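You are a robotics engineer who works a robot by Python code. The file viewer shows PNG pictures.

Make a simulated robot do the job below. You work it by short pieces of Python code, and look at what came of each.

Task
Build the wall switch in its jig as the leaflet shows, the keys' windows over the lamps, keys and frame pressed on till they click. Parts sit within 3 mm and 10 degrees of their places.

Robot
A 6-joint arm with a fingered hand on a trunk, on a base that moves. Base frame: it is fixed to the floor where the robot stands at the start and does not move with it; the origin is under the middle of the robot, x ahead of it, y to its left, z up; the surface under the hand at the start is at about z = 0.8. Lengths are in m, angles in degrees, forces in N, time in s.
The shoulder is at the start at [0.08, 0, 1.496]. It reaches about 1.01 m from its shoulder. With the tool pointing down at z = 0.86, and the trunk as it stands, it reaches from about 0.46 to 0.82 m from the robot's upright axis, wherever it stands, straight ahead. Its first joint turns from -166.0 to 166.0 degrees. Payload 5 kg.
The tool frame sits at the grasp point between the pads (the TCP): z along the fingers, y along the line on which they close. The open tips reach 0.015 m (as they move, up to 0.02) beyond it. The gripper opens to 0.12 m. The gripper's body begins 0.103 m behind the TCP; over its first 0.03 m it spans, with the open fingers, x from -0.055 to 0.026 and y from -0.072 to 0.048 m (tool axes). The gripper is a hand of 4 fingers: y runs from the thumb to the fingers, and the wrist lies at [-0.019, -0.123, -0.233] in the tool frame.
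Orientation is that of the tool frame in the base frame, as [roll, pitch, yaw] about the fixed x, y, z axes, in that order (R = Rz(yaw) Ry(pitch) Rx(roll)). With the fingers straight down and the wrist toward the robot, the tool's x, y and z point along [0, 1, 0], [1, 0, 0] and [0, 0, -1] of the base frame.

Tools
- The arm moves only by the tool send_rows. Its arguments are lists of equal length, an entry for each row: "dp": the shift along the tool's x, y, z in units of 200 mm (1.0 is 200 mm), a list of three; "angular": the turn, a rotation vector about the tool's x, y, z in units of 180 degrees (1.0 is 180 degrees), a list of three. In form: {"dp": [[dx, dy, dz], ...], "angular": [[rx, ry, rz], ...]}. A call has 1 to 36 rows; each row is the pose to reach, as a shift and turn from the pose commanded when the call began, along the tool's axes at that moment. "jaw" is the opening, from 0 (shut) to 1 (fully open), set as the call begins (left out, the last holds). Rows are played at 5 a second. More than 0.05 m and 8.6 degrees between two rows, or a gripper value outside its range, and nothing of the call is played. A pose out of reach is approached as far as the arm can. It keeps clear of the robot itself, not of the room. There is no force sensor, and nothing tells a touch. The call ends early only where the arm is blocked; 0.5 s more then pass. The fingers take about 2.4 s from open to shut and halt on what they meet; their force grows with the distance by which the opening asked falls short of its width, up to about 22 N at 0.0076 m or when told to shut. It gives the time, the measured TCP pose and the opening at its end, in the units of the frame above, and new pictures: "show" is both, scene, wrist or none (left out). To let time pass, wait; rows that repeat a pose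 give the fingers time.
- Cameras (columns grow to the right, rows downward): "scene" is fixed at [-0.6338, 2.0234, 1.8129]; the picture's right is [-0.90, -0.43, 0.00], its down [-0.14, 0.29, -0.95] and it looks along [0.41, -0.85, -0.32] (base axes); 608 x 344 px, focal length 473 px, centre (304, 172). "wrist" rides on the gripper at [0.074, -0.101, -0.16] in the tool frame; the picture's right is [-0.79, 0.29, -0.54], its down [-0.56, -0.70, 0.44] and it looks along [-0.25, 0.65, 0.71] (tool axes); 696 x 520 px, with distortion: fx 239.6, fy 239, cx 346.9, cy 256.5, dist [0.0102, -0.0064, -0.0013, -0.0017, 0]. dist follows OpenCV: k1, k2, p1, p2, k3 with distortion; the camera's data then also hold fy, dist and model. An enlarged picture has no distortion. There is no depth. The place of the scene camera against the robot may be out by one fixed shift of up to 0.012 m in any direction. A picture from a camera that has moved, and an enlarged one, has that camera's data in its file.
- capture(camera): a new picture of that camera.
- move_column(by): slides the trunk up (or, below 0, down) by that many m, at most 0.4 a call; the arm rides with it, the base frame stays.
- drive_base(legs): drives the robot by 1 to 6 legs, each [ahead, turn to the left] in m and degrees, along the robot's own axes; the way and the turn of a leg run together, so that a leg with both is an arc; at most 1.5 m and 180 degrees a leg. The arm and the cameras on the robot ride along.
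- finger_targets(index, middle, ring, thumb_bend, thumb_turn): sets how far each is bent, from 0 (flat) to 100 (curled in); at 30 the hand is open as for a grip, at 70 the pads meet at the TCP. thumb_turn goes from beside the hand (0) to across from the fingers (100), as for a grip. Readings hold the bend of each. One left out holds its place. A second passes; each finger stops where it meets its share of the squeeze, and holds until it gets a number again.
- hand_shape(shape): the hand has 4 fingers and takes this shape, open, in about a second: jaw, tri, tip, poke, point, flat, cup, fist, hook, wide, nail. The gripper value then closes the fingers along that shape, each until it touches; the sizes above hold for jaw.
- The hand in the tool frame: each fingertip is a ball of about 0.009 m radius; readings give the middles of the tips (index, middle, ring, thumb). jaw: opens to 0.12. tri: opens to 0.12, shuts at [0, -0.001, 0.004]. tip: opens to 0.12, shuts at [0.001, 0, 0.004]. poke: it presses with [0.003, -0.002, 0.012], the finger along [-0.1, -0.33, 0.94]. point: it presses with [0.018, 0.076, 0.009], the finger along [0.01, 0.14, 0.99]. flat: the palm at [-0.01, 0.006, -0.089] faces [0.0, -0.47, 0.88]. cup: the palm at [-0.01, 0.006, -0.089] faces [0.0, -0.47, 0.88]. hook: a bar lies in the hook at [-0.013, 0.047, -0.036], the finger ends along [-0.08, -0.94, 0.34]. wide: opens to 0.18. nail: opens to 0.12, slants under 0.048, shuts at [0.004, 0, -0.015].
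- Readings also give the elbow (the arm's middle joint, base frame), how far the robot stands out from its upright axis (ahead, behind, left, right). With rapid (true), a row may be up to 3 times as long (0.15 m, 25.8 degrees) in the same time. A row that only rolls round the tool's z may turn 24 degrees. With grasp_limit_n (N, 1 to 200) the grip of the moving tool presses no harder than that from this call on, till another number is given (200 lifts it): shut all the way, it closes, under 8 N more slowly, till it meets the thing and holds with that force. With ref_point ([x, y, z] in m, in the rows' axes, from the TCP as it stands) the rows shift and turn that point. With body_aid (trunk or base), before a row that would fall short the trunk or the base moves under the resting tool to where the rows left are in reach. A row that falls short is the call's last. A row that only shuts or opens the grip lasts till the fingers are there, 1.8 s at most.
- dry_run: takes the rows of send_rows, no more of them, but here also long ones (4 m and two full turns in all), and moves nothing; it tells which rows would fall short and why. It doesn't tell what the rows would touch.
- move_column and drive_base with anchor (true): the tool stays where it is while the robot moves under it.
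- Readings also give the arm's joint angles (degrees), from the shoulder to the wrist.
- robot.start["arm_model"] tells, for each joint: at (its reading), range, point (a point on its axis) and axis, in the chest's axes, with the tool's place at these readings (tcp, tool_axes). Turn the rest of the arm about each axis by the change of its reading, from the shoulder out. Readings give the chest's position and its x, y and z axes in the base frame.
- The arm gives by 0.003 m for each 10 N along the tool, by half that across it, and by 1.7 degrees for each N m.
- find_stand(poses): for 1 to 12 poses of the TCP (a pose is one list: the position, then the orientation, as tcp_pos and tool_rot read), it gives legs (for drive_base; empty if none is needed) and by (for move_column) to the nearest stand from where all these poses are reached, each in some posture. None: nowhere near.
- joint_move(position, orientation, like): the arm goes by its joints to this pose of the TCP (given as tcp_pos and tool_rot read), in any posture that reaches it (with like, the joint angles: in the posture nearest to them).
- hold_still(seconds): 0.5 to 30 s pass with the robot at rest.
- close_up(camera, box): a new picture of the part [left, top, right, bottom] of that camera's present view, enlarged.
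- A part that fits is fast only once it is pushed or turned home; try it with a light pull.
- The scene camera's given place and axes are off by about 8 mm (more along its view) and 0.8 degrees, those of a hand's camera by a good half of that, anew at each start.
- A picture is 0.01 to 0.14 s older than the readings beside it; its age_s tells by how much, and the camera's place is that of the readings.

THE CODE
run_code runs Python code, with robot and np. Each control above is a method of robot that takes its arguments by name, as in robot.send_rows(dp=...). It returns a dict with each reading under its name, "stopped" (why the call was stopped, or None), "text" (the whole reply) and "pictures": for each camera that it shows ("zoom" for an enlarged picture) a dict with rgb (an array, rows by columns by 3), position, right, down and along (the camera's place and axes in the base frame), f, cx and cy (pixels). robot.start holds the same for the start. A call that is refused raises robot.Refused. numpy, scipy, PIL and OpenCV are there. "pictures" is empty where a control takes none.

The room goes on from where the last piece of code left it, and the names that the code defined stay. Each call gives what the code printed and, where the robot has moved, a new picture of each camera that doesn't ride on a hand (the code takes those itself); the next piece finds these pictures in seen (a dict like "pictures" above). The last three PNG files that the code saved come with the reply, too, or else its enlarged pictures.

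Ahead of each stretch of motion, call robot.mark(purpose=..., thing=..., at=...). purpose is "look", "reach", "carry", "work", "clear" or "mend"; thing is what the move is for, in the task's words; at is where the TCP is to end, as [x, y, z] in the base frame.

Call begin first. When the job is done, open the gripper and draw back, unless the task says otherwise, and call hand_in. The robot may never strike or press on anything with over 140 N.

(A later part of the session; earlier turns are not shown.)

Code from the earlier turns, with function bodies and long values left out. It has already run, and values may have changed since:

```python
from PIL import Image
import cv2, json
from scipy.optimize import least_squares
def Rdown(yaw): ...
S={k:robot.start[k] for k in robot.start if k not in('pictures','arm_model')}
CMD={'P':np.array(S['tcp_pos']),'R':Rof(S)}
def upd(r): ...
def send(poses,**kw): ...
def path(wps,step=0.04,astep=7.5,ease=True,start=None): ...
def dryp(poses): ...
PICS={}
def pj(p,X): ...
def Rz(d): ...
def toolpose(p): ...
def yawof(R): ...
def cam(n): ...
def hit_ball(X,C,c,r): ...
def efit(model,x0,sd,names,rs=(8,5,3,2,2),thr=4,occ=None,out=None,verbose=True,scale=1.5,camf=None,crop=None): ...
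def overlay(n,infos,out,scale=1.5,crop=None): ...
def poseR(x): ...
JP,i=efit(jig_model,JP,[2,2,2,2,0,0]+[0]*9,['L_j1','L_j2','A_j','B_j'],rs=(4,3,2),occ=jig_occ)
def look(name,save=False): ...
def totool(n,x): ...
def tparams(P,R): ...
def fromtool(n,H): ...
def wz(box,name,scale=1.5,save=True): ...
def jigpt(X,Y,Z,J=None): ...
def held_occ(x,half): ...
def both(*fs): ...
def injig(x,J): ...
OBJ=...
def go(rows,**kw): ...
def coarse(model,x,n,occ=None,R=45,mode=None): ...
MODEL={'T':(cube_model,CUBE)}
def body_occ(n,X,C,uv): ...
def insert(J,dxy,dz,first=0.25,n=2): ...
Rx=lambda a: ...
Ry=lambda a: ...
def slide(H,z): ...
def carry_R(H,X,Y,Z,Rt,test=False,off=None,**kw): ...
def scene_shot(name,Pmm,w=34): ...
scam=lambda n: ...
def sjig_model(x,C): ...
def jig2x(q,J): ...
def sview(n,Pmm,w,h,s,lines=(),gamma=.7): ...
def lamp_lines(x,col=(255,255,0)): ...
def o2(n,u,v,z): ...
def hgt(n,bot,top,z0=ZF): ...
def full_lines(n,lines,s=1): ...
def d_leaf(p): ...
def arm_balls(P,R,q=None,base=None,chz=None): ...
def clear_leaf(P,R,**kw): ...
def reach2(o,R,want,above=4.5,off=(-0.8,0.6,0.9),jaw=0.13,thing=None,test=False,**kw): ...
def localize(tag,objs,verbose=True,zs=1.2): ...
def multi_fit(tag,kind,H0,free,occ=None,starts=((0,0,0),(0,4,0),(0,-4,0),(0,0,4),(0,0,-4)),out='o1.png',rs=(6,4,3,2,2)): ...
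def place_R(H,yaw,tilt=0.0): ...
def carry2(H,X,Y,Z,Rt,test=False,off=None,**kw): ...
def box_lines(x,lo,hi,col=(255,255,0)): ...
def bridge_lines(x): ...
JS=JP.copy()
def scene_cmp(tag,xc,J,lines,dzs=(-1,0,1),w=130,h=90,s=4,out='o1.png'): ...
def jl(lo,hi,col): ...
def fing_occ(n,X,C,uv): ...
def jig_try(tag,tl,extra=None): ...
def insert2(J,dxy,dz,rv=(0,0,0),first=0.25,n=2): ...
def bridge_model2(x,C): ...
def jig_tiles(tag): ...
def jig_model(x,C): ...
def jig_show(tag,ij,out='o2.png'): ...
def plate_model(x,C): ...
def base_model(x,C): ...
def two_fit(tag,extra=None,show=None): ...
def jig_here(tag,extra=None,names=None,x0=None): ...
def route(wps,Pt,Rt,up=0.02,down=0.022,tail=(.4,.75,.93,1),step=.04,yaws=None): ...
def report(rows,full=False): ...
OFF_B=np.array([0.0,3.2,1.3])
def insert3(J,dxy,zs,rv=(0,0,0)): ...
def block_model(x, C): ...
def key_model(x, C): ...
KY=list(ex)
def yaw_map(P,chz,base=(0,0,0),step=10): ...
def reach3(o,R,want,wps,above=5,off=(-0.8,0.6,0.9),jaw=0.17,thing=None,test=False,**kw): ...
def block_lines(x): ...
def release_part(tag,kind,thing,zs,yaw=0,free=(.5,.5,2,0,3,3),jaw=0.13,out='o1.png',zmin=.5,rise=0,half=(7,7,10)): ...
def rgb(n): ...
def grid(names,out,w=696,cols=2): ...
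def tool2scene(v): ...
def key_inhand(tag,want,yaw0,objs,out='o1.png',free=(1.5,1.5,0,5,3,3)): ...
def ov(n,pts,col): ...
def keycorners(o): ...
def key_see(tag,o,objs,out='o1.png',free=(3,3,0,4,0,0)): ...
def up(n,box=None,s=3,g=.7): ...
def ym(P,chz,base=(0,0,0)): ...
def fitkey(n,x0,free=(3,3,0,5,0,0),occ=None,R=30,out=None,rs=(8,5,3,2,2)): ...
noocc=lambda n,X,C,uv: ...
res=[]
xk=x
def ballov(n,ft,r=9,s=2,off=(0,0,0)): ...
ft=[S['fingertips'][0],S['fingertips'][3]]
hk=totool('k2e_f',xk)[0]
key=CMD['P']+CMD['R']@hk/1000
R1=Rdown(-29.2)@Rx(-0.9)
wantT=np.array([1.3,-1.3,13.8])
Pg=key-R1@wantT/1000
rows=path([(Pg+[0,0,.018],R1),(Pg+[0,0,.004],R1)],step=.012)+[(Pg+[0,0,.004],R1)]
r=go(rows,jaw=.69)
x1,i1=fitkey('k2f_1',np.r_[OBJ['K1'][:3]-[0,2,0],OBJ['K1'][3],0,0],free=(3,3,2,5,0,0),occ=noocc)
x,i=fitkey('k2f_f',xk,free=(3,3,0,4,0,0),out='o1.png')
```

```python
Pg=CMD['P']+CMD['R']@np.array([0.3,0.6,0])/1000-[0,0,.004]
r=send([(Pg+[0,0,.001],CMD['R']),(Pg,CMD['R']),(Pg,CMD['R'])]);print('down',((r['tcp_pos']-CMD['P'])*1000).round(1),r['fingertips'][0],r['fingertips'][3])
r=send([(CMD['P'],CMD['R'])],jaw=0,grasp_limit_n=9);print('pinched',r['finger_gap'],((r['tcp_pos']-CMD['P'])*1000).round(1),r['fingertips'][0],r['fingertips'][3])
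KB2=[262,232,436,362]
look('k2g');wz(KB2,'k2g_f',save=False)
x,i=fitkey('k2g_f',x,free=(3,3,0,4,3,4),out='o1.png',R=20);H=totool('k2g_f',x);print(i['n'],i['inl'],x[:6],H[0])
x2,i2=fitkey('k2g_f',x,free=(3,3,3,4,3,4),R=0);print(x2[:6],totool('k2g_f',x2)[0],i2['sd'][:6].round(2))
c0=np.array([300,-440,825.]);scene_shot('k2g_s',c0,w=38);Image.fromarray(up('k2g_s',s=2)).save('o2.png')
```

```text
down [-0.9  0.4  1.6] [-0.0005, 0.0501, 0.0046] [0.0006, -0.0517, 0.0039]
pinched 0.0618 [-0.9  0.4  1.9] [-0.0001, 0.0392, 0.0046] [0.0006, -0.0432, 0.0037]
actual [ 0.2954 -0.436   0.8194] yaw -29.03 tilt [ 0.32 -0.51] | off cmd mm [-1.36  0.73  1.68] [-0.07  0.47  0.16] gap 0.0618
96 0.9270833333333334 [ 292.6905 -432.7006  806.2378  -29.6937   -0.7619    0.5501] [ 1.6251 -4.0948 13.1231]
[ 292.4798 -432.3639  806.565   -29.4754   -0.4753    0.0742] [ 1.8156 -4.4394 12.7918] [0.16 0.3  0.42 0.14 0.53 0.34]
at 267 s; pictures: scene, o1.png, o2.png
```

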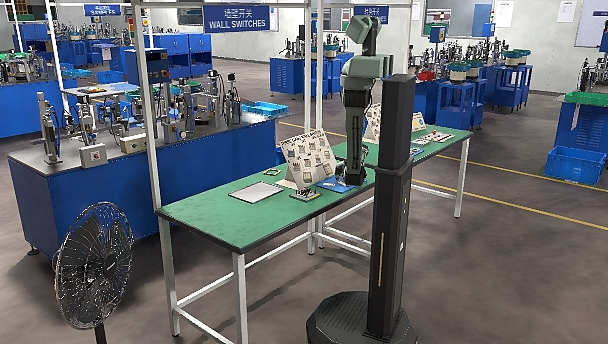

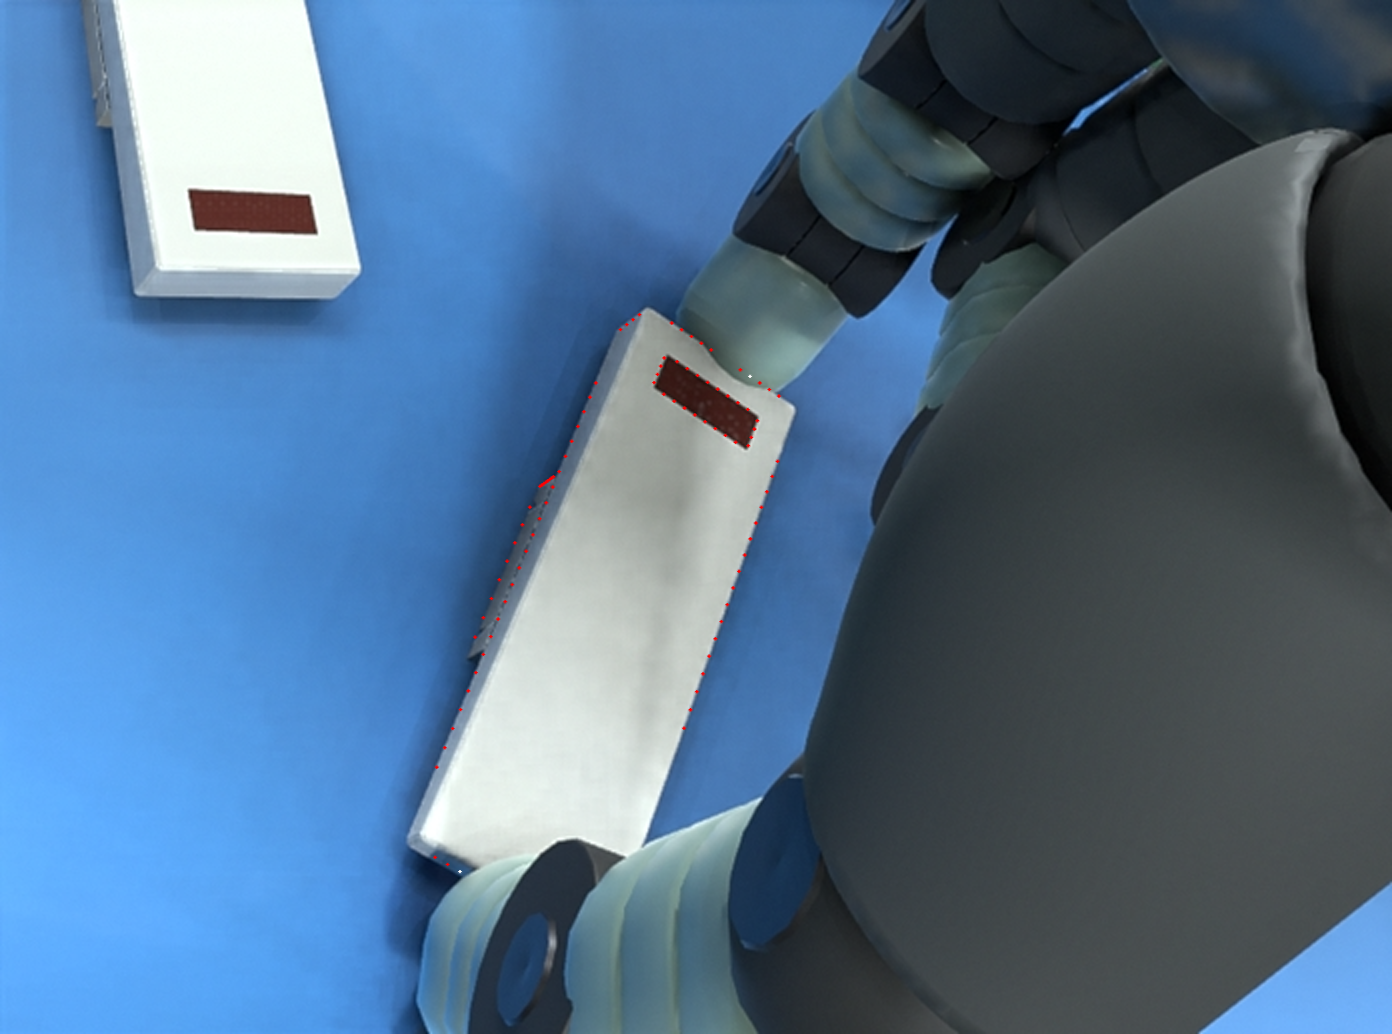

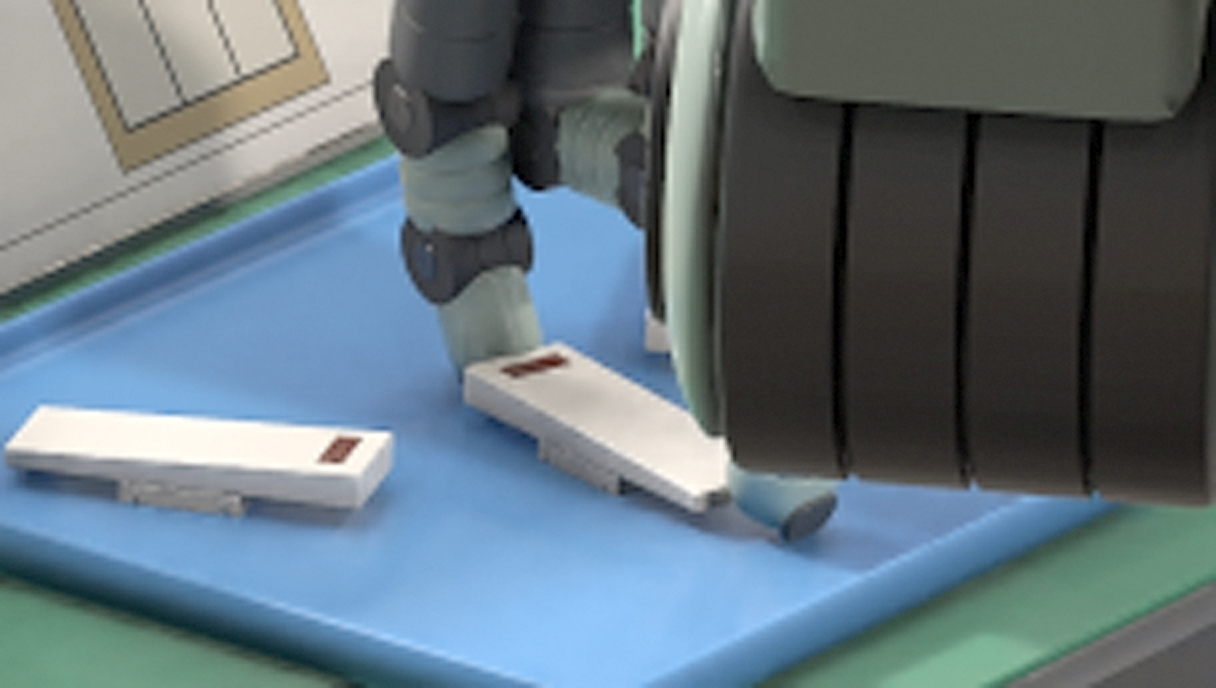

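```python
TGT=np.array([0,23.92]);robot.mark(purpose='carry',thing='key',at=(jigpt(*TGT,37)/1000).tolist())
P0=CMD['P'].copy();R0=CMD['R'].copy();r=send([(P0+[0,0,z],R0) for z in(.004,.012,.022)])
def key_hand(tag,free=(2,2,1,4,4,6),out='o1.png'):
    look(tag);wz(KB2,tag+'_f',save=False)
    x,i=fitkey(tag+'_f',fromtool(tag+'_f',H),free=free,out=out,R=0);h=totool(tag+'_f',x)
    print(i['n'],'%.2f'%i['inl'],'world',x[:6].round(2),'H',h[0].round(2),'sd',i['sd'][:6].round(2),'up in tool',(h[1][:,2]*57.3).round(1)[:2],S['finger_gap'],S['fingertips'][0],S['fingertips'][3]);return h
h=key_hand('k2h')
c0=np.array([300,-440,845.]);scene_shot('k2h_s',c0,w=38);Image.fromarray(up('k2h_s',s=2)).save('o2.png')
```

```text
actual [ 0.2971 -0.4365  0.8439] yaw -29.02 tilt [ 0.39 -0.52] | off cmd mm [0.28 0.19 4.19] [-0.09  0.39  0.18] gap 0.0503
64 0.81 world [ 293.08 -432.9   830.68  -28.74   -6.57   -4.78] H [ 1.31 -5.38 13.17] sd [0.2  0.28 0.43 0.58 0.92 1.79] up in tool [ 6.3 -4.2] 0.0503 [-0.0003, 0.0325, 0.0053] [-0.001, -0.038, 0.0037]
at 268 s; pictures: scene, o1.png, o2.png
```

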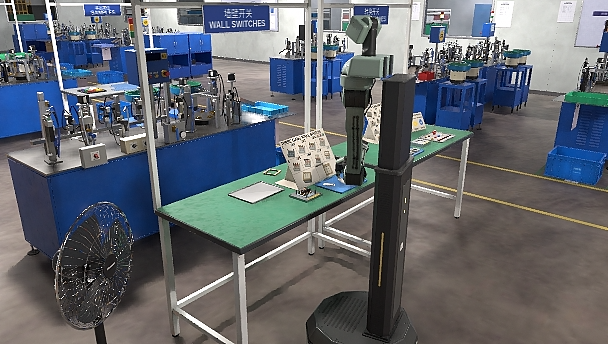

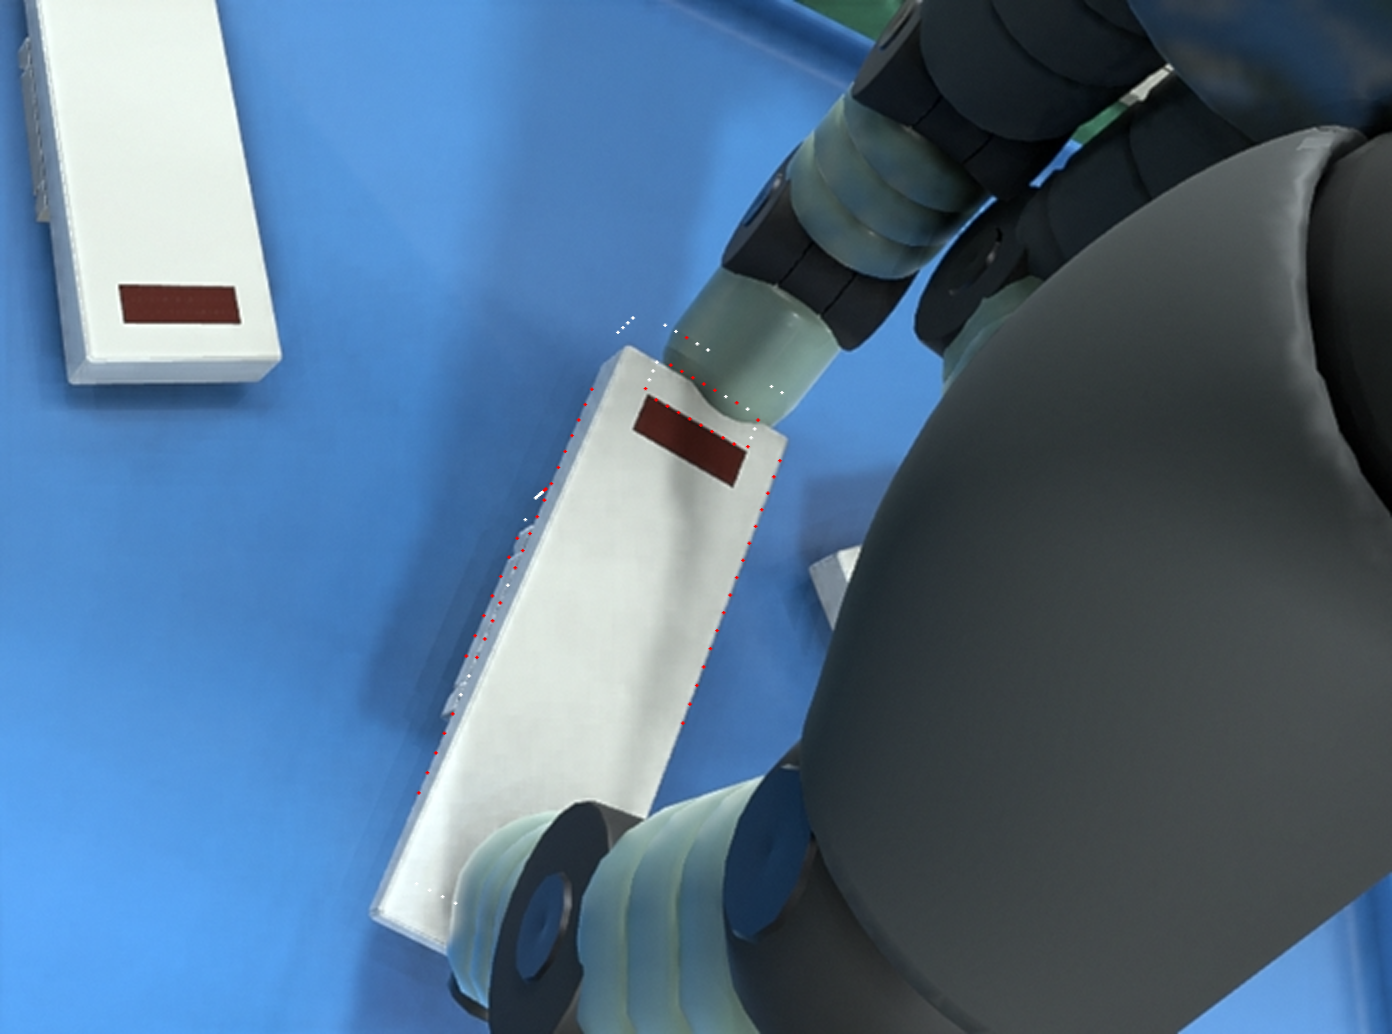

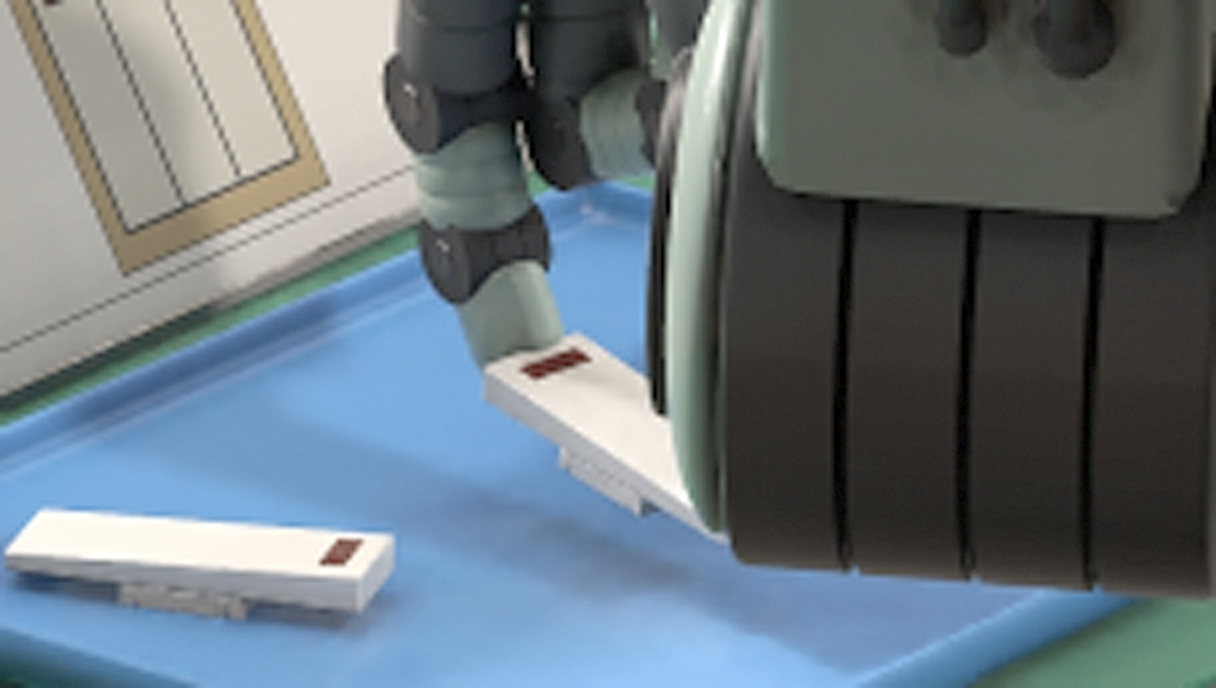

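```python
look('k2i');wz(KB2,'k2i_f',save=False);wz([290,320,377,385],'k2i_t',save=False)
P,R=toolpose(PICS['k2i']);best=[]
for pit in(0,-5,-10):
  for dz in(0,3):
    x0=np.r_[P*1000+R@np.array([1.5,-11,13+dz]),-29.5,0,0];x0[3:6]=tparams(x0[:3],Rz(-29.5)@Ry(pit))[3:6]
    x,i=fitkey('k2i_f',x0,free=(4,4,4,4,6,6),R=25);best.append((i['n']*i['inl'],x,i));print(pit,dz,i['n'],'%.2f'%i['inl'],x[3:6].round(1),totool('k2i_f',x)[0].round(2))
_,x,i=max(best,key=lambda k:k[0]);overlay('k2i_f',[i],'o1.png');h=totool('k2i_f',x);print(h,i['sd'][:6].round(2))
for nm,v in(('thin top',[-33.5,0,7.8]),('thin bottom',[-33.5,0,4.1]),('win top',[33.5,0,11.5]),('win bottom',[33.5,0,4.1])): print(nm,(h[0]+h[1]@v).round(1))
Image.fromarray(up('k2i_t',s=1.5)).save('o2.png')
```

```text
actual [ 0.2971 -0.4365  0.8439] yaw -29.02 tilt [ 0.39 -0.52] | off cmd mm [0.28 0.19 4.19] [-0.09  0.39  0.18] gap 0.0503
0 0 92 0.88 [-27.   -1.6  -6.1] [ 0.95 -9.4  15.07]
0 3 92 0.87 [-26.9  -1.7  -6.3] [ 0.88 -9.29 15.24]
-5 0 93 0.91 [-28.4  -4.9  -5.4] [ 1.19 -9.87 14.31]
-5 3 93 0.91 [-28.4  -4.9  -5.5] [ 1.17 -9.83 14.38]
-10 0 93 0.91 [-28.4  -4.9  -5.5] [ 1.18 -9.85 14.33]
-10 3 93 0.91 [-28.4  -4.9  -5.6] [ 1.16 -9.81 14.41]
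(array([ 1.1938, -9.8704, 14.3054]), array([[ 0.0139,  0.9967,  0.0796],
       [ 0.9963, -0.0071, -0.0853],
       [-0.0845,  0.0805, -0.9932]])) [0.18 0.31 0.47 0.19 0.58 0.57]
thin top [  1.3 -43.9   9.4]
thin bottom [  1.1 -43.6  13.1]
win top [ 2.6 22.5  0.1]
win bottom [ 2.  23.2  7.4]
at 268 s; pictures: o1.png, o2.png
```

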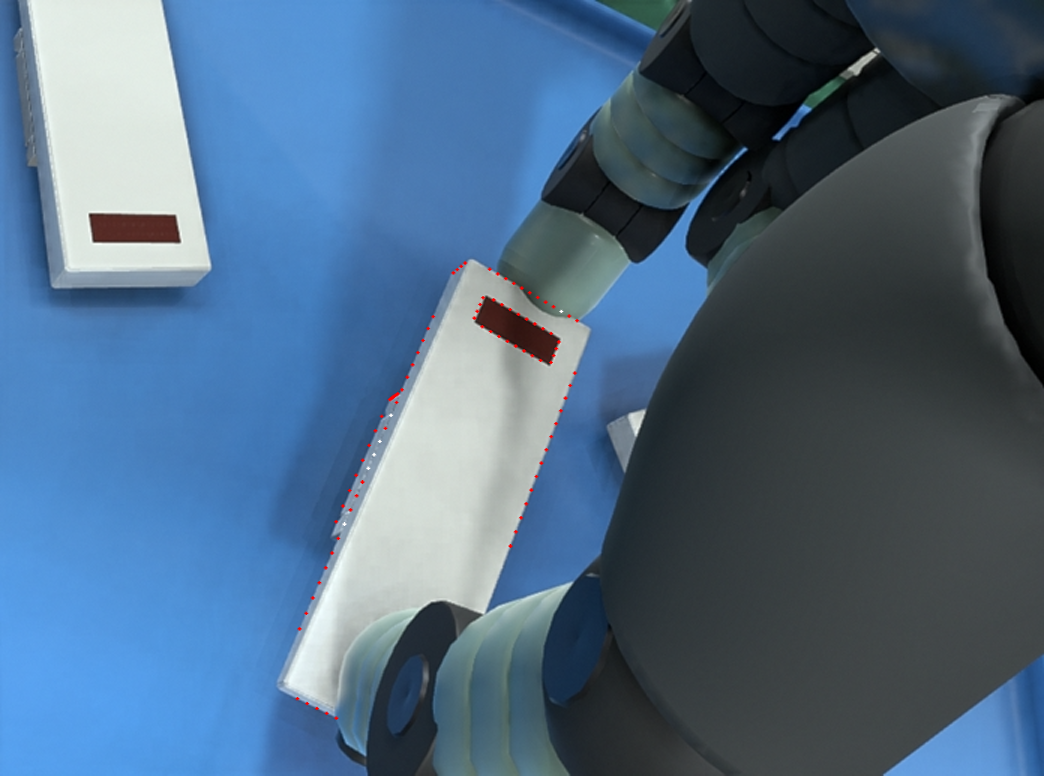

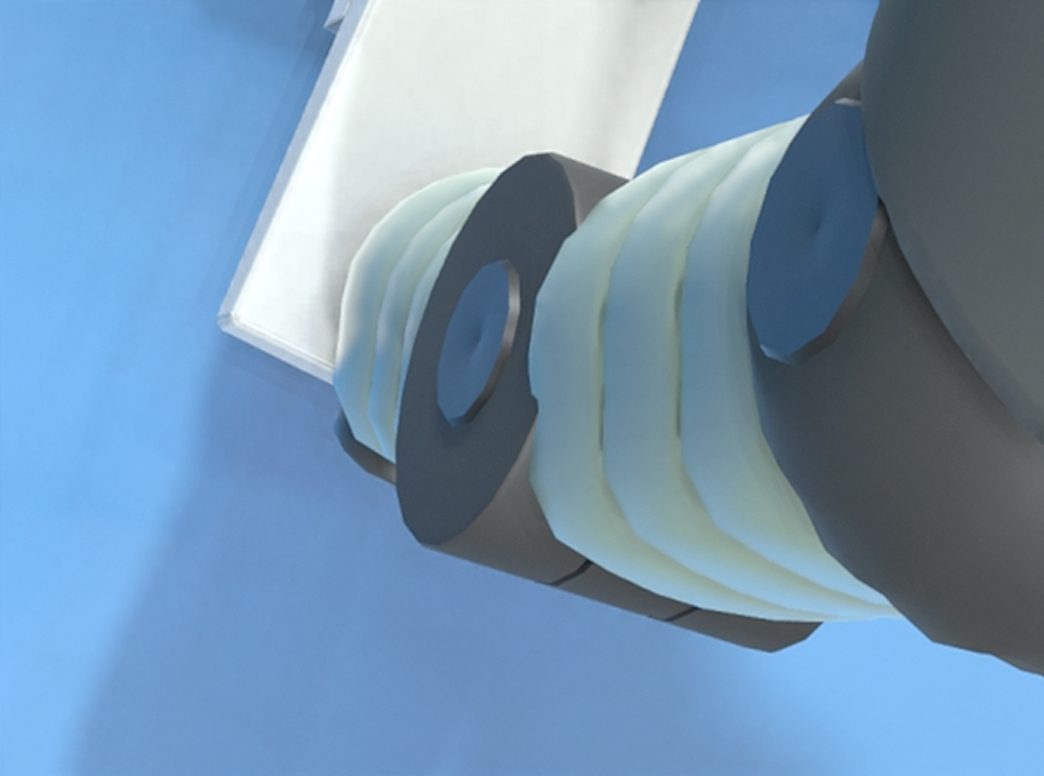

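```python
H=h;r=robot.hold_still(seconds=2);upd(r)
h=key_hand('k2j',free=(2,2,2,4,4,4))
a=rgb('k2i_f').astype(int);b=rgb('k2j_f').astype(int);Image.fromarray(np.clip(np.abs(a-b)*4,0,255).astype(np.uint8)).save('o2.png')
```

```text
actual [ 0.2971 -0.4366  0.8438] yaw -29.02 tilt [ 0.41 -0.49] | off cmd mm [0.31 0.07 4.04] [-0.06  0.38  0.18] gap 0.0503
95 0.88 world [ 289.15 -430.97  829.33  -28.45   -4.97   -5.42] H [ 1.17 -9.84 14.33] sd [0.17 0.3  0.45 0.18 0.58 0.56] up in tool [ 4.7 -4.9] 0.0503 [-0.0003, 0.0325, 0.0053] [-0.001, -0.038, 0.0037]
at 270 s; pictures: scene, o1.png, o2.png
```

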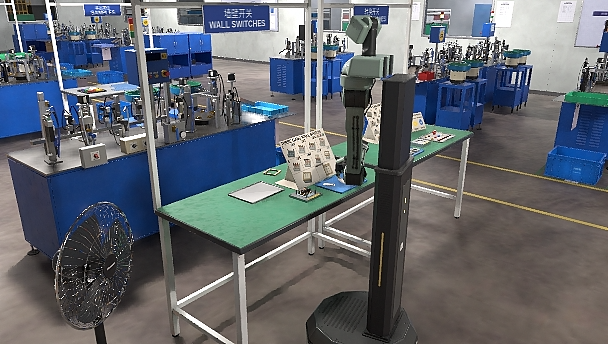

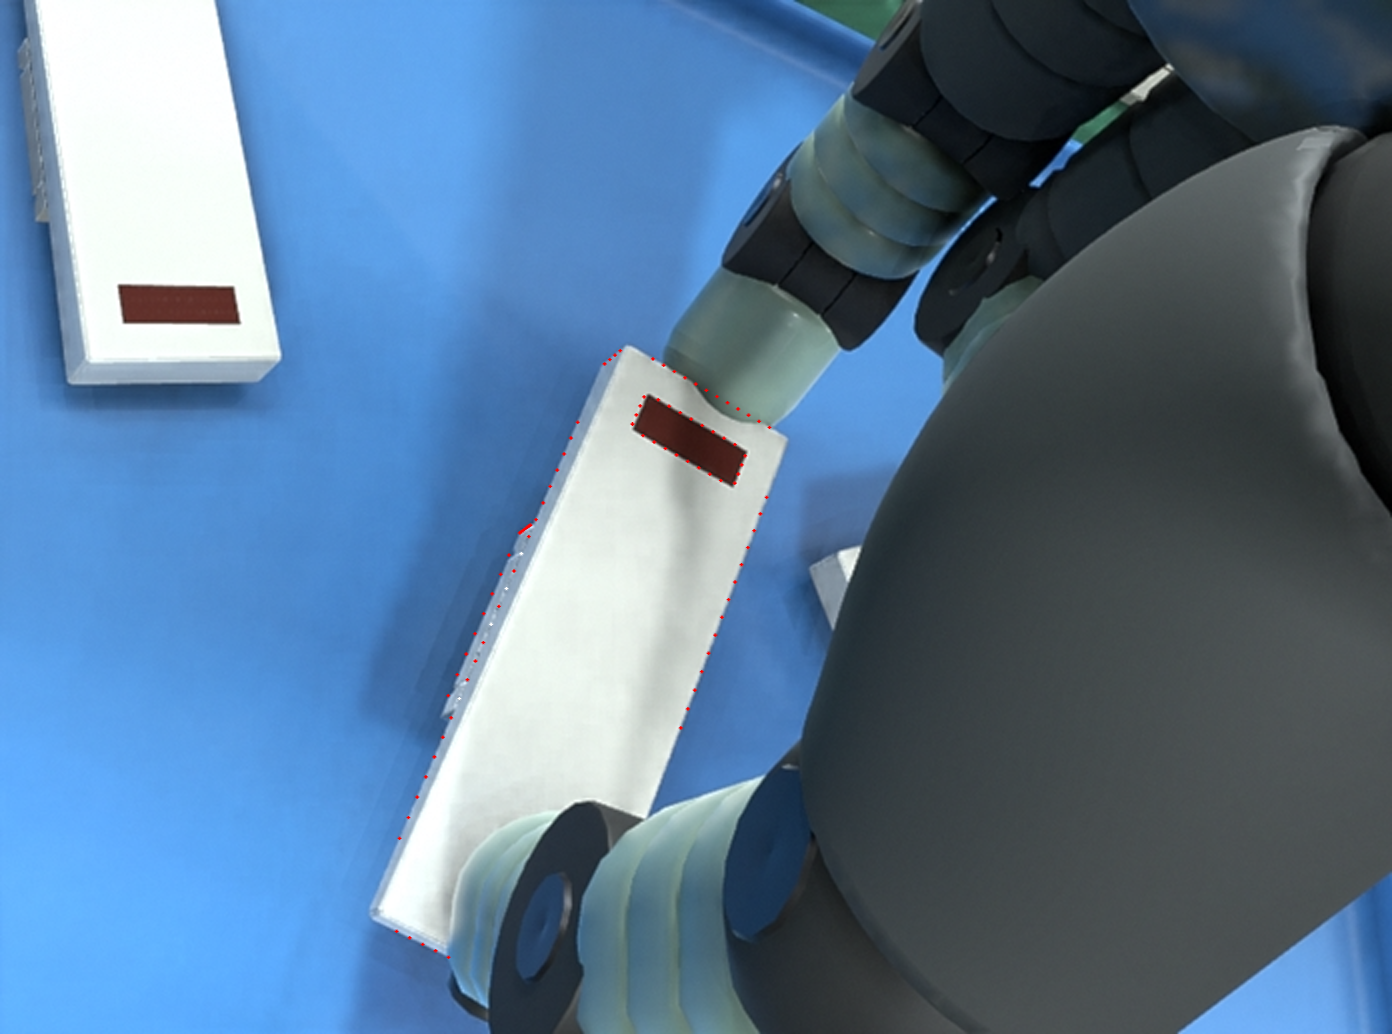

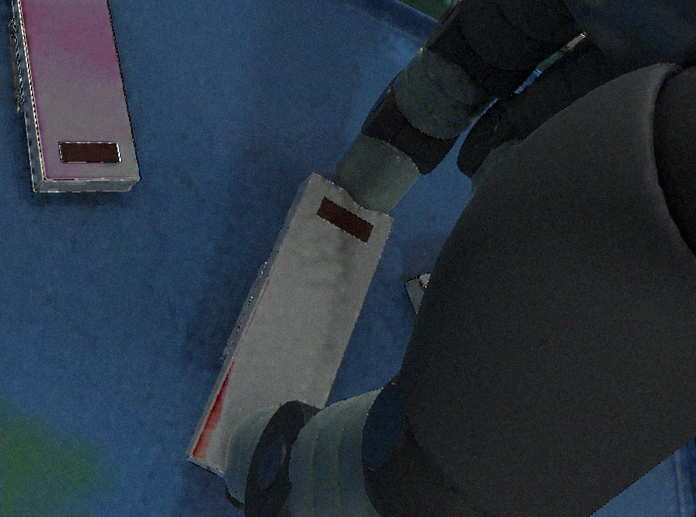

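```python
H=h;TGT=np.array([0,23.92])
Rt=Rz(JP[3])@H[1].T;Pt=(jigpt(*TGT,27.8)-Rt@H[0]-OFF_B)/1000
print(OFF_B,Pt,yawof(Rt),Rt[:,2])
rows=route([(.315,-.40,.858),(.375,-.28,.873)],Pt,Rt,up=0,down=.011,tail=(.45,.8,.95,1,1));o=report(rows,True);print(dryp(rows)[:100])
```

```text
[0.  3.2 1.3] [ 0.4317 -0.1714  0.8573] -14.997633515404367 [-0.0606  0.1009 -0.993 ]
[[  0.306  -0.418   0.851 -28.101  74.      3.    105.     27.    -81.    -44.      0.    102.      1.    948.   ]
 [  0.324  -0.381   0.862 -26.096  70.     -0.    110.     25.    -83.    -41.      0.     99.      1.    946.   ]
 [  0.343  -0.343   0.868 -24.082  65.     -3.    114.     24.    -85.    -37.      0.     94.      1.    945.   ]
 [  0.363  -0.304   0.872 -22.057  60.     -5.    118.     22.    -85.    -33.      0.     87.      1.    944.   ]
 [  0.383  -0.265   0.873 -20.023  54.     -7.    120.     20.    -85.    -29.      0.     79.      1.    944.   ]
 [  0.402  -0.227   0.872 -17.98   47.     -8.    121.     18.    -85.    -25.      0.     69.      1.    945.   ]
 [  0.423  -0.189   0.87  -15.926  40.     -9.    122.     16.    -84.    -20.      0.     68.      1.    945.   ]
 [  0.432  -0.171   0.868 -14.998  37.     -9.    122.     15.    -84.    -18.      0.     69.      4.    945.   ]
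 [  0.432  -0.171   0.863 -14.998  37.     -9.    121.     15.    -83.    -18.      0.     66.      4.    945.   ]
 [  0.432  -0.171   0.86  -14.998  37.     -9.    120.     15.    -82.    -18.      0.     65.      4.    945.   ]
 [  0.432  -0.171   0.858 -14.998  37.     -9.    120.     15.    -82.    -18.      0.     64.      4.    945.   ]
 [  0.432  -0.171   0.857 -14.998  37.     -9.    120.     15.    -82.    -18.      0.     63.      4.    945.   ]
 [  0.432  -0.171   0.857 -14.998  37.     -9.    120.     15.    -82.    -18.      0.     63.      4.    945.   ]]
rows 13 min leaflet 63.0 max ik err 0.0 q2 min -9.0 q6 min -85.0 low arm 944.0
every row is in reach
fingertips at the last pose, as now bent (base frame): [[0.462, -0.178, 0.85],
at 270 s; pictures: scene
```

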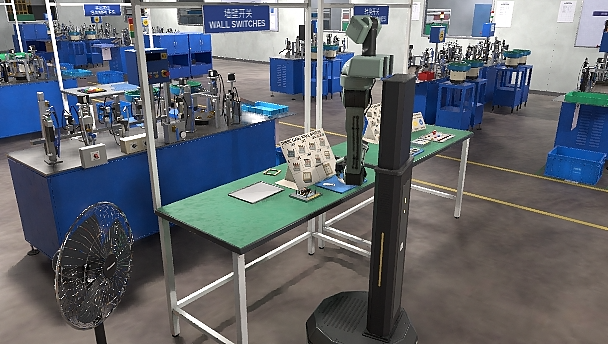

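```python
robot.mark(purpose='carry',thing='key',at=Pt.tolist())
r=go(rows);print(r['stopped'],S['tcp_pos'],S['finger_gap'])
look('k2k');wz(KB2,'k2k_f',save=False);Image.fromarray(up('k2k_f',s=2,g=1)).save('o1.png')
scene_shot('k2k_s',jigpt(0,12,25),w=36);Image.fromarray(up('k2k_s',s=2)).save('o2.png')
```

```text
None [0.4316, -0.1726, 0.8585] 0.0487
actual [ 0.4324 -0.1713  0.8595] yaw -14.96 tilt [-3.37  5.48] | off cmd mm [0.65 0.16 2.19] [-0.29 -0.11  0.06] gap 0.0487
at 273 s; pictures: scene, o1.png, o2.png
```

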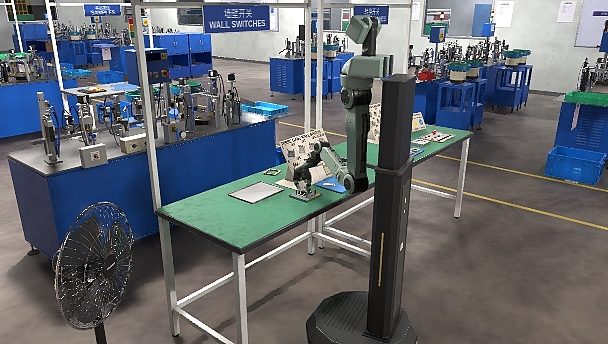

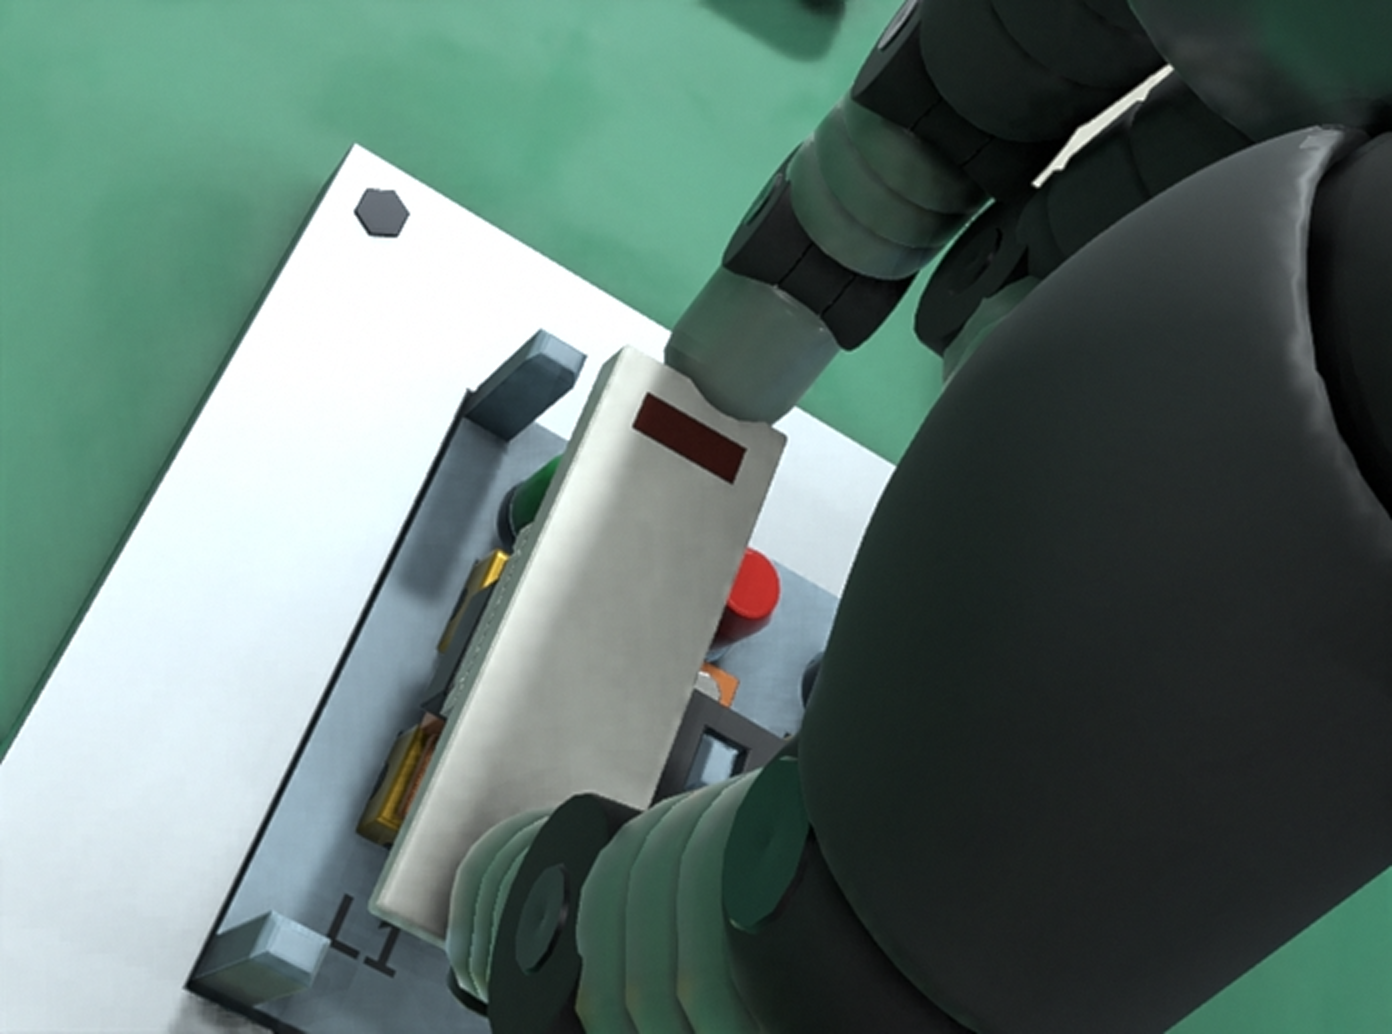

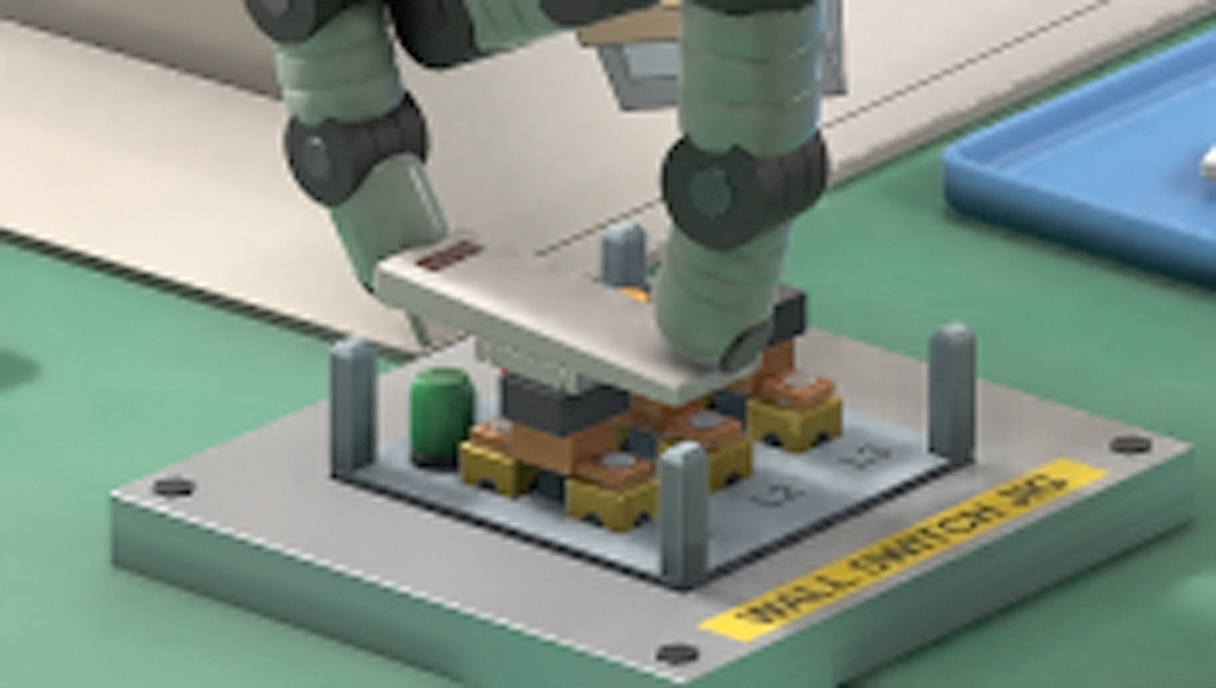

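```python
def key_lines(x,col=(255,255,0)):
    a,b,s,t0,t1,sa,sb=KY[:7];R=poseR(x);W=lambda v:(np.array(v,float)@R.T+x[:3])/1000
    top=[[-a,-b,s+t0],[a,-b,s+t1],[a,b,s+t1],[-a,b,s+t0],[-a,-b,s+t0]];L=[top,[[-a,-b,s],[-a,b,s],[a,b,s]],[[-a,b,s],[-a,b,s+t0]],[[a,b,s],[a,b,s+t1]],[[-a,-b,s],[-a,-b,s+t0]],[[-sa,-sb,0],[-sa,sb,0],[sa,sb,0],[sa,sb,s]],[[-sa,sb,0],[-sa,sb,s]]]
    w0,w1,wb=KY[7:10];tp=lambda X:s+t0+(t1-t0)*(X+a)/(2*a);L.append([[u,v,tp(u)] for u,v in([w0,-wb],[w1,-wb],[w1,wb],[w0,wb],[w0,-wb])])
    return [(W(l),col) for l in L]
def scene_in(n,J,name):
    p=dict(PICS[n]);Rj=poseR(J)@poseR(JS).T
    p['position']=(Rj@(np.array(p['position'])*1000-JS[:3])+J[:3])/1000
    for k in('right','down','along'): p[k]=Rj@np.array(p[k])
    PICS[name]=p;return name
def tipballs(tag,J=None):
    P,R=toolpose(PICS[tag]);ft=np.array(PICS[tag].get('ft',S['fingertips']))*1000;B=[]
    for k,dirv in((0,[0,.3,-.95]),(3,[0,-.25,-.97])):
        for t in(0,8,16,26,38): B.append((P*1000+R@(ft[k]+[1,-1.5,0]+t*np.array(dirv)),11 if t<16 else 14))
    return B
def key_meas(tag,new=True,free=(2,2,2,3,4,4),x0=None,box=None,usescene=True,rs=(7,5,3,2,2),extra=None):
    if new: look(tag);wz(box or KB2,tag+'_f',save=False);scene_shot(tag+'_s',jigpt(0,TGT[1]/2,25),w=36)
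    if new or tag+'_j' not in PICS: jig_tiles(tag)
    x0=fromtool(tag+'_f',H) if x0 is None else x0
    J,ij=jig_here(tag,both(held_occ(x0,(34,12,6)),*([extra] if extra else [])));ns=scene_in(tag+'_s',J,tag+'_sw');B=tipballs(tag)
    def oc(n,X,C,uv):
        if n!=ns: o=fing_occ(n,X,C,uv)|body_occ(n,X,C,uv)
        else:
            o=np.zeros(len(X),bool)
            for c,r_ in B: o|=hit_ball(X,C,c,r_)
        return o|extra(n,X,C,uv) if extra else o
    model,ex=MODEL['K'];x,i=efit(model,np.r_[x0[:6],ex],list(free)+[0]*len(ex),[tag+'_f']+([ns] if usescene else []),occ=oc,rs=rs,verbose=False)
    q=injig(x,J);Pt_,Rt_=toolpose(PICS[tag]);tj=poseR(J).T@(Pt_*1000-J[:3]);tb=poseR(JP)@tj+JP[:3];h=totool(tag+'_f',x)
    print('key inl %.2f n %d, jig inl %.2f n %d'%(i['inl'],i['n'],ij['inl'],ij['n']),'in hand',h[0].round(2),(h[1][:2,2]*57.3).round(1),S['fingertips'][0],S['fingertips'][3],'\nKEY IN JIG',q.round(2),'up(deg)',(poseR(q)[:2,2]*57.3).round(1),'sd',i['sd'][:6].round(2),'tool seen-cmd',(tb-CMD['P']*1000).round(2))
    overlay(tag+'_f',[ij,i],'o1.png');c0=jigpt(0,TGT[1]*.7,22,JS)
    Image.fromarray(np.vstack([sview(tag+'_s',c0,300,140,4,key_lines(jig2x(q,JS))+block_lines(jig2x(np.array([*TGT,16.5,0,0,0]),JS))),sview(tag+'_s',c0,300,140,4,[])])).save('o2.png')
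    return q,J,x
q,J,x=key_meas('k2k',new=False,usescene=False);q,J,x=key_meas('k2k',new=False)
```

```text
base in plate [ 0.36 -0.04 -0.11] 153 0.93
key inl 0.90 n 92, jig inl 0.91 n 234 in hand [ 1.29 -9.66 14.15] [ 5.8 -4.1] [-0.0004, 0.0325, 0.0055] [0.0, -0.0362, 0.0045] 
KEY IN JIG [ 0.08 22.25 27.92 -0.4  -1.37  0.39] up(deg) [0.4 1.4] sd [0.23 0.22 0.56 0.16 0.61 0.62] tool seen-cmd [-0.61  1.61  1.33]
base in plate [ 0.36 -0.04 -0.11] 153 0.93
key inl 0.82 n 112, jig inl 0.91 n 234 in hand [  1.66 -10.3   13.09] [ 6.1 -2.9] [-0.0004, 0.0325, 0.0055] [0.0, -0.0362, 0.0045] 
KEY IN JIG [-0.48 22.54 29.06 -0.63 -1.68  1.61] up(deg) [1.6 1.7] sd [0.09 0.08 0.19 0.11 0.59 0.24] tool seen-cmd [-0.61  1.61  1.33]
at 273 s; pictures: o1.png, o2.png
```

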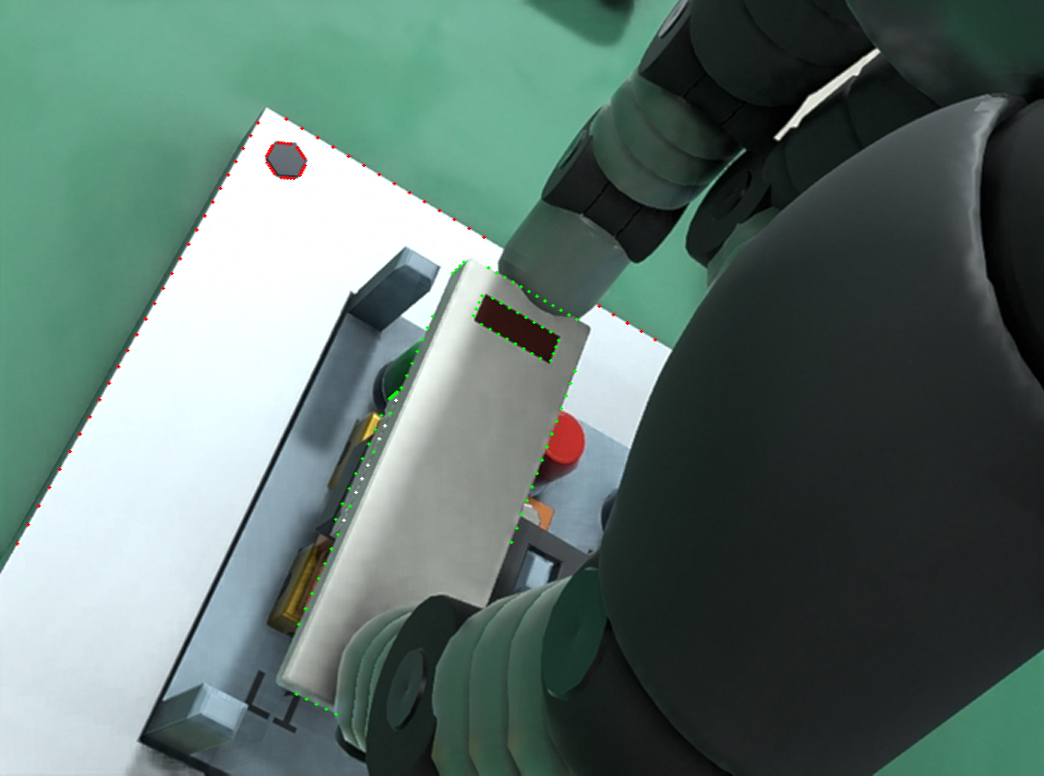

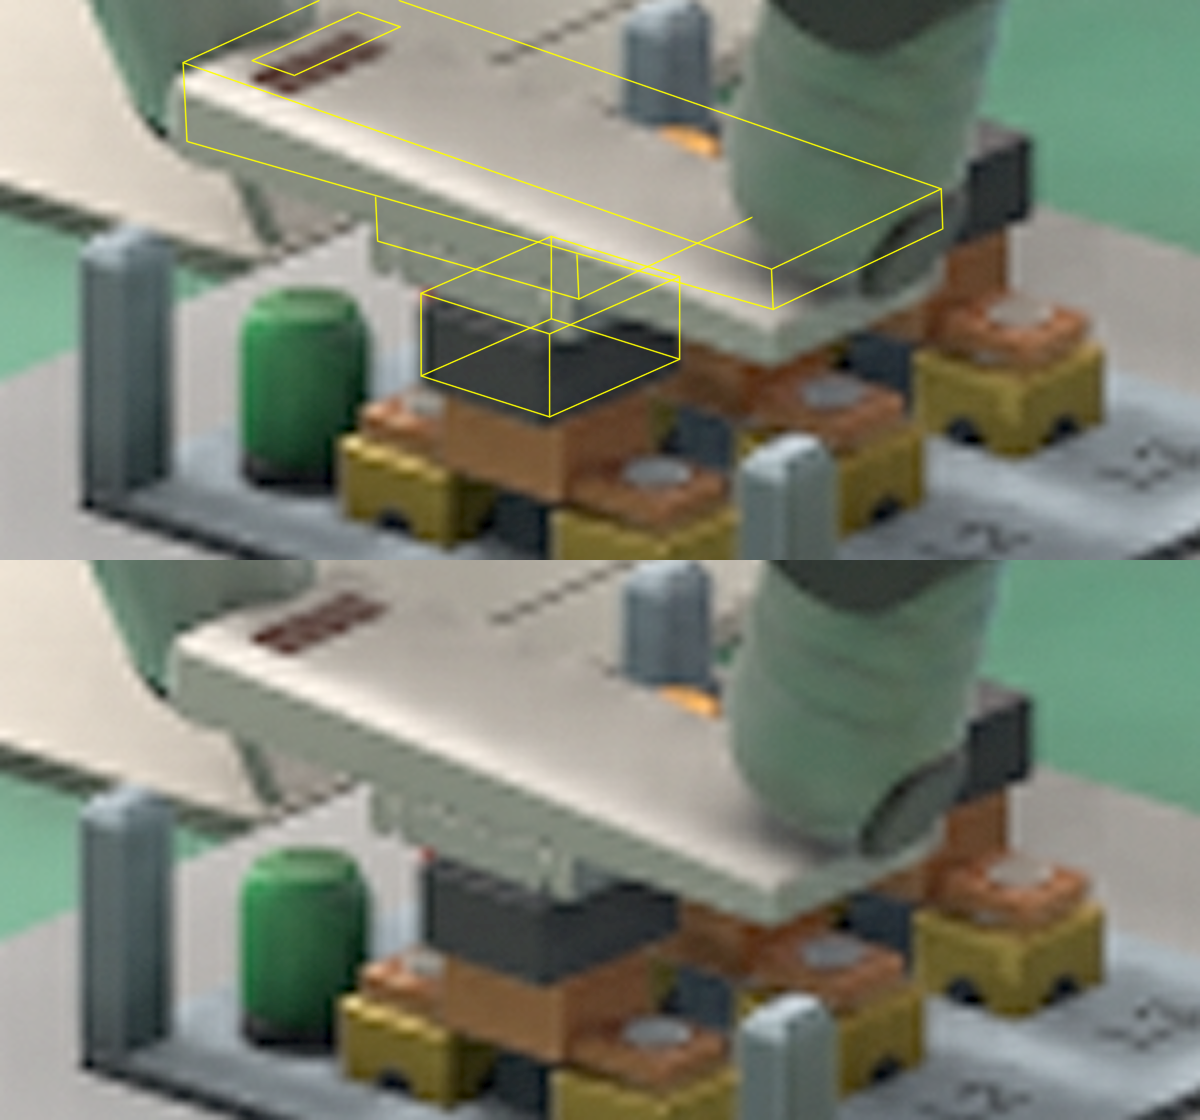

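```python
def scene_pts(tag,c0,w,h,s,uv):
    p=PICS[tag+'_s'];u=pj(p,np.array([c0])/1000)[0];l,t=int(u[0]-w/2),int(u[1]-h/2);return (np.array(uv,float)+.5)/s-.5+[l,t]
a_,b_,s_,t0_,t1_,sa_,sb_=KY[:7]
KP=np.array([[-a_,b_,s_+t0_],[-a_,b_,s_],[a_,b_,s_+t1_],[26.83,0,s_+t0_+(t1_-t0_)*(26.83+a_)/(2*a_)],[-sa_,sb_,0],[sa_,sb_,0]])
uvs=scene_pts('k2k',jigpt(0,TGT[1]*.7,22,JS),300,140,4,[(775,318),(778,362),(180,78),(318,62),(572,345),(376,272)])
model,ex=MODEL['K'];Xw=model(np.r_[x[:6],ex],cam('k2k_f')['position']*1000)[0];Xl=(Xw-x[:3])@poseR(x);Xl=Xl[Xl[:,2]>5];uw=pj(PICS['k2k_f'],(Xl@poseR(x).T+x[:3])/1000)
def f(y):
    R=poseR(y);return np.r_[(pj(PICS['k2k_sw'],(KP@R.T+y[:3])/1000)-uvs).ravel(),(pj(PICS['k2k_f'],(Xl@R.T+y[:3])/1000)-uw).ravel()*.12]
sol=least_squares(f,x[:6]);print(injig(sol.x,J).round(2),sol.fun[:12].round(1),np.abs(sol.fun[12:]).max()/.12)
q,J,x=key_meas('k2k',new=False,x0=sol.x,rs=(3,2,2,2),free=(1,1,.5,2,3,2))
```

```text
[ 1.44 21.06 25.2   0.33 -2.63 -1.47] [-0.3  1.1 -0.9 -0.1 -0.4  0.8  0.7  0.3  1.  -1.6 -1.1 -0.9] 2.9396264750490104
base in plate [ 0.36 -0.04 -0.11] 153 0.93
key inl 0.88 n 107, jig inl 0.91 n 234 in hand [ 0.51 -8.27 16.37] [ 5.5 -6.8] [-0.0004, 0.0325, 0.0055] [0.0, -0.0362, 0.0045] 
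KEY IN JIG [ 1.28 21.63 25.55  0.11 -1.13 -2.26] up(deg) [-2.3  1.1] sd [0.11 0.1  0.26 0.14 0.59 0.39] tool seen-cmd [-0.61  1.61  1.33]
at 273 s; pictures: o1.png, o2.png
```

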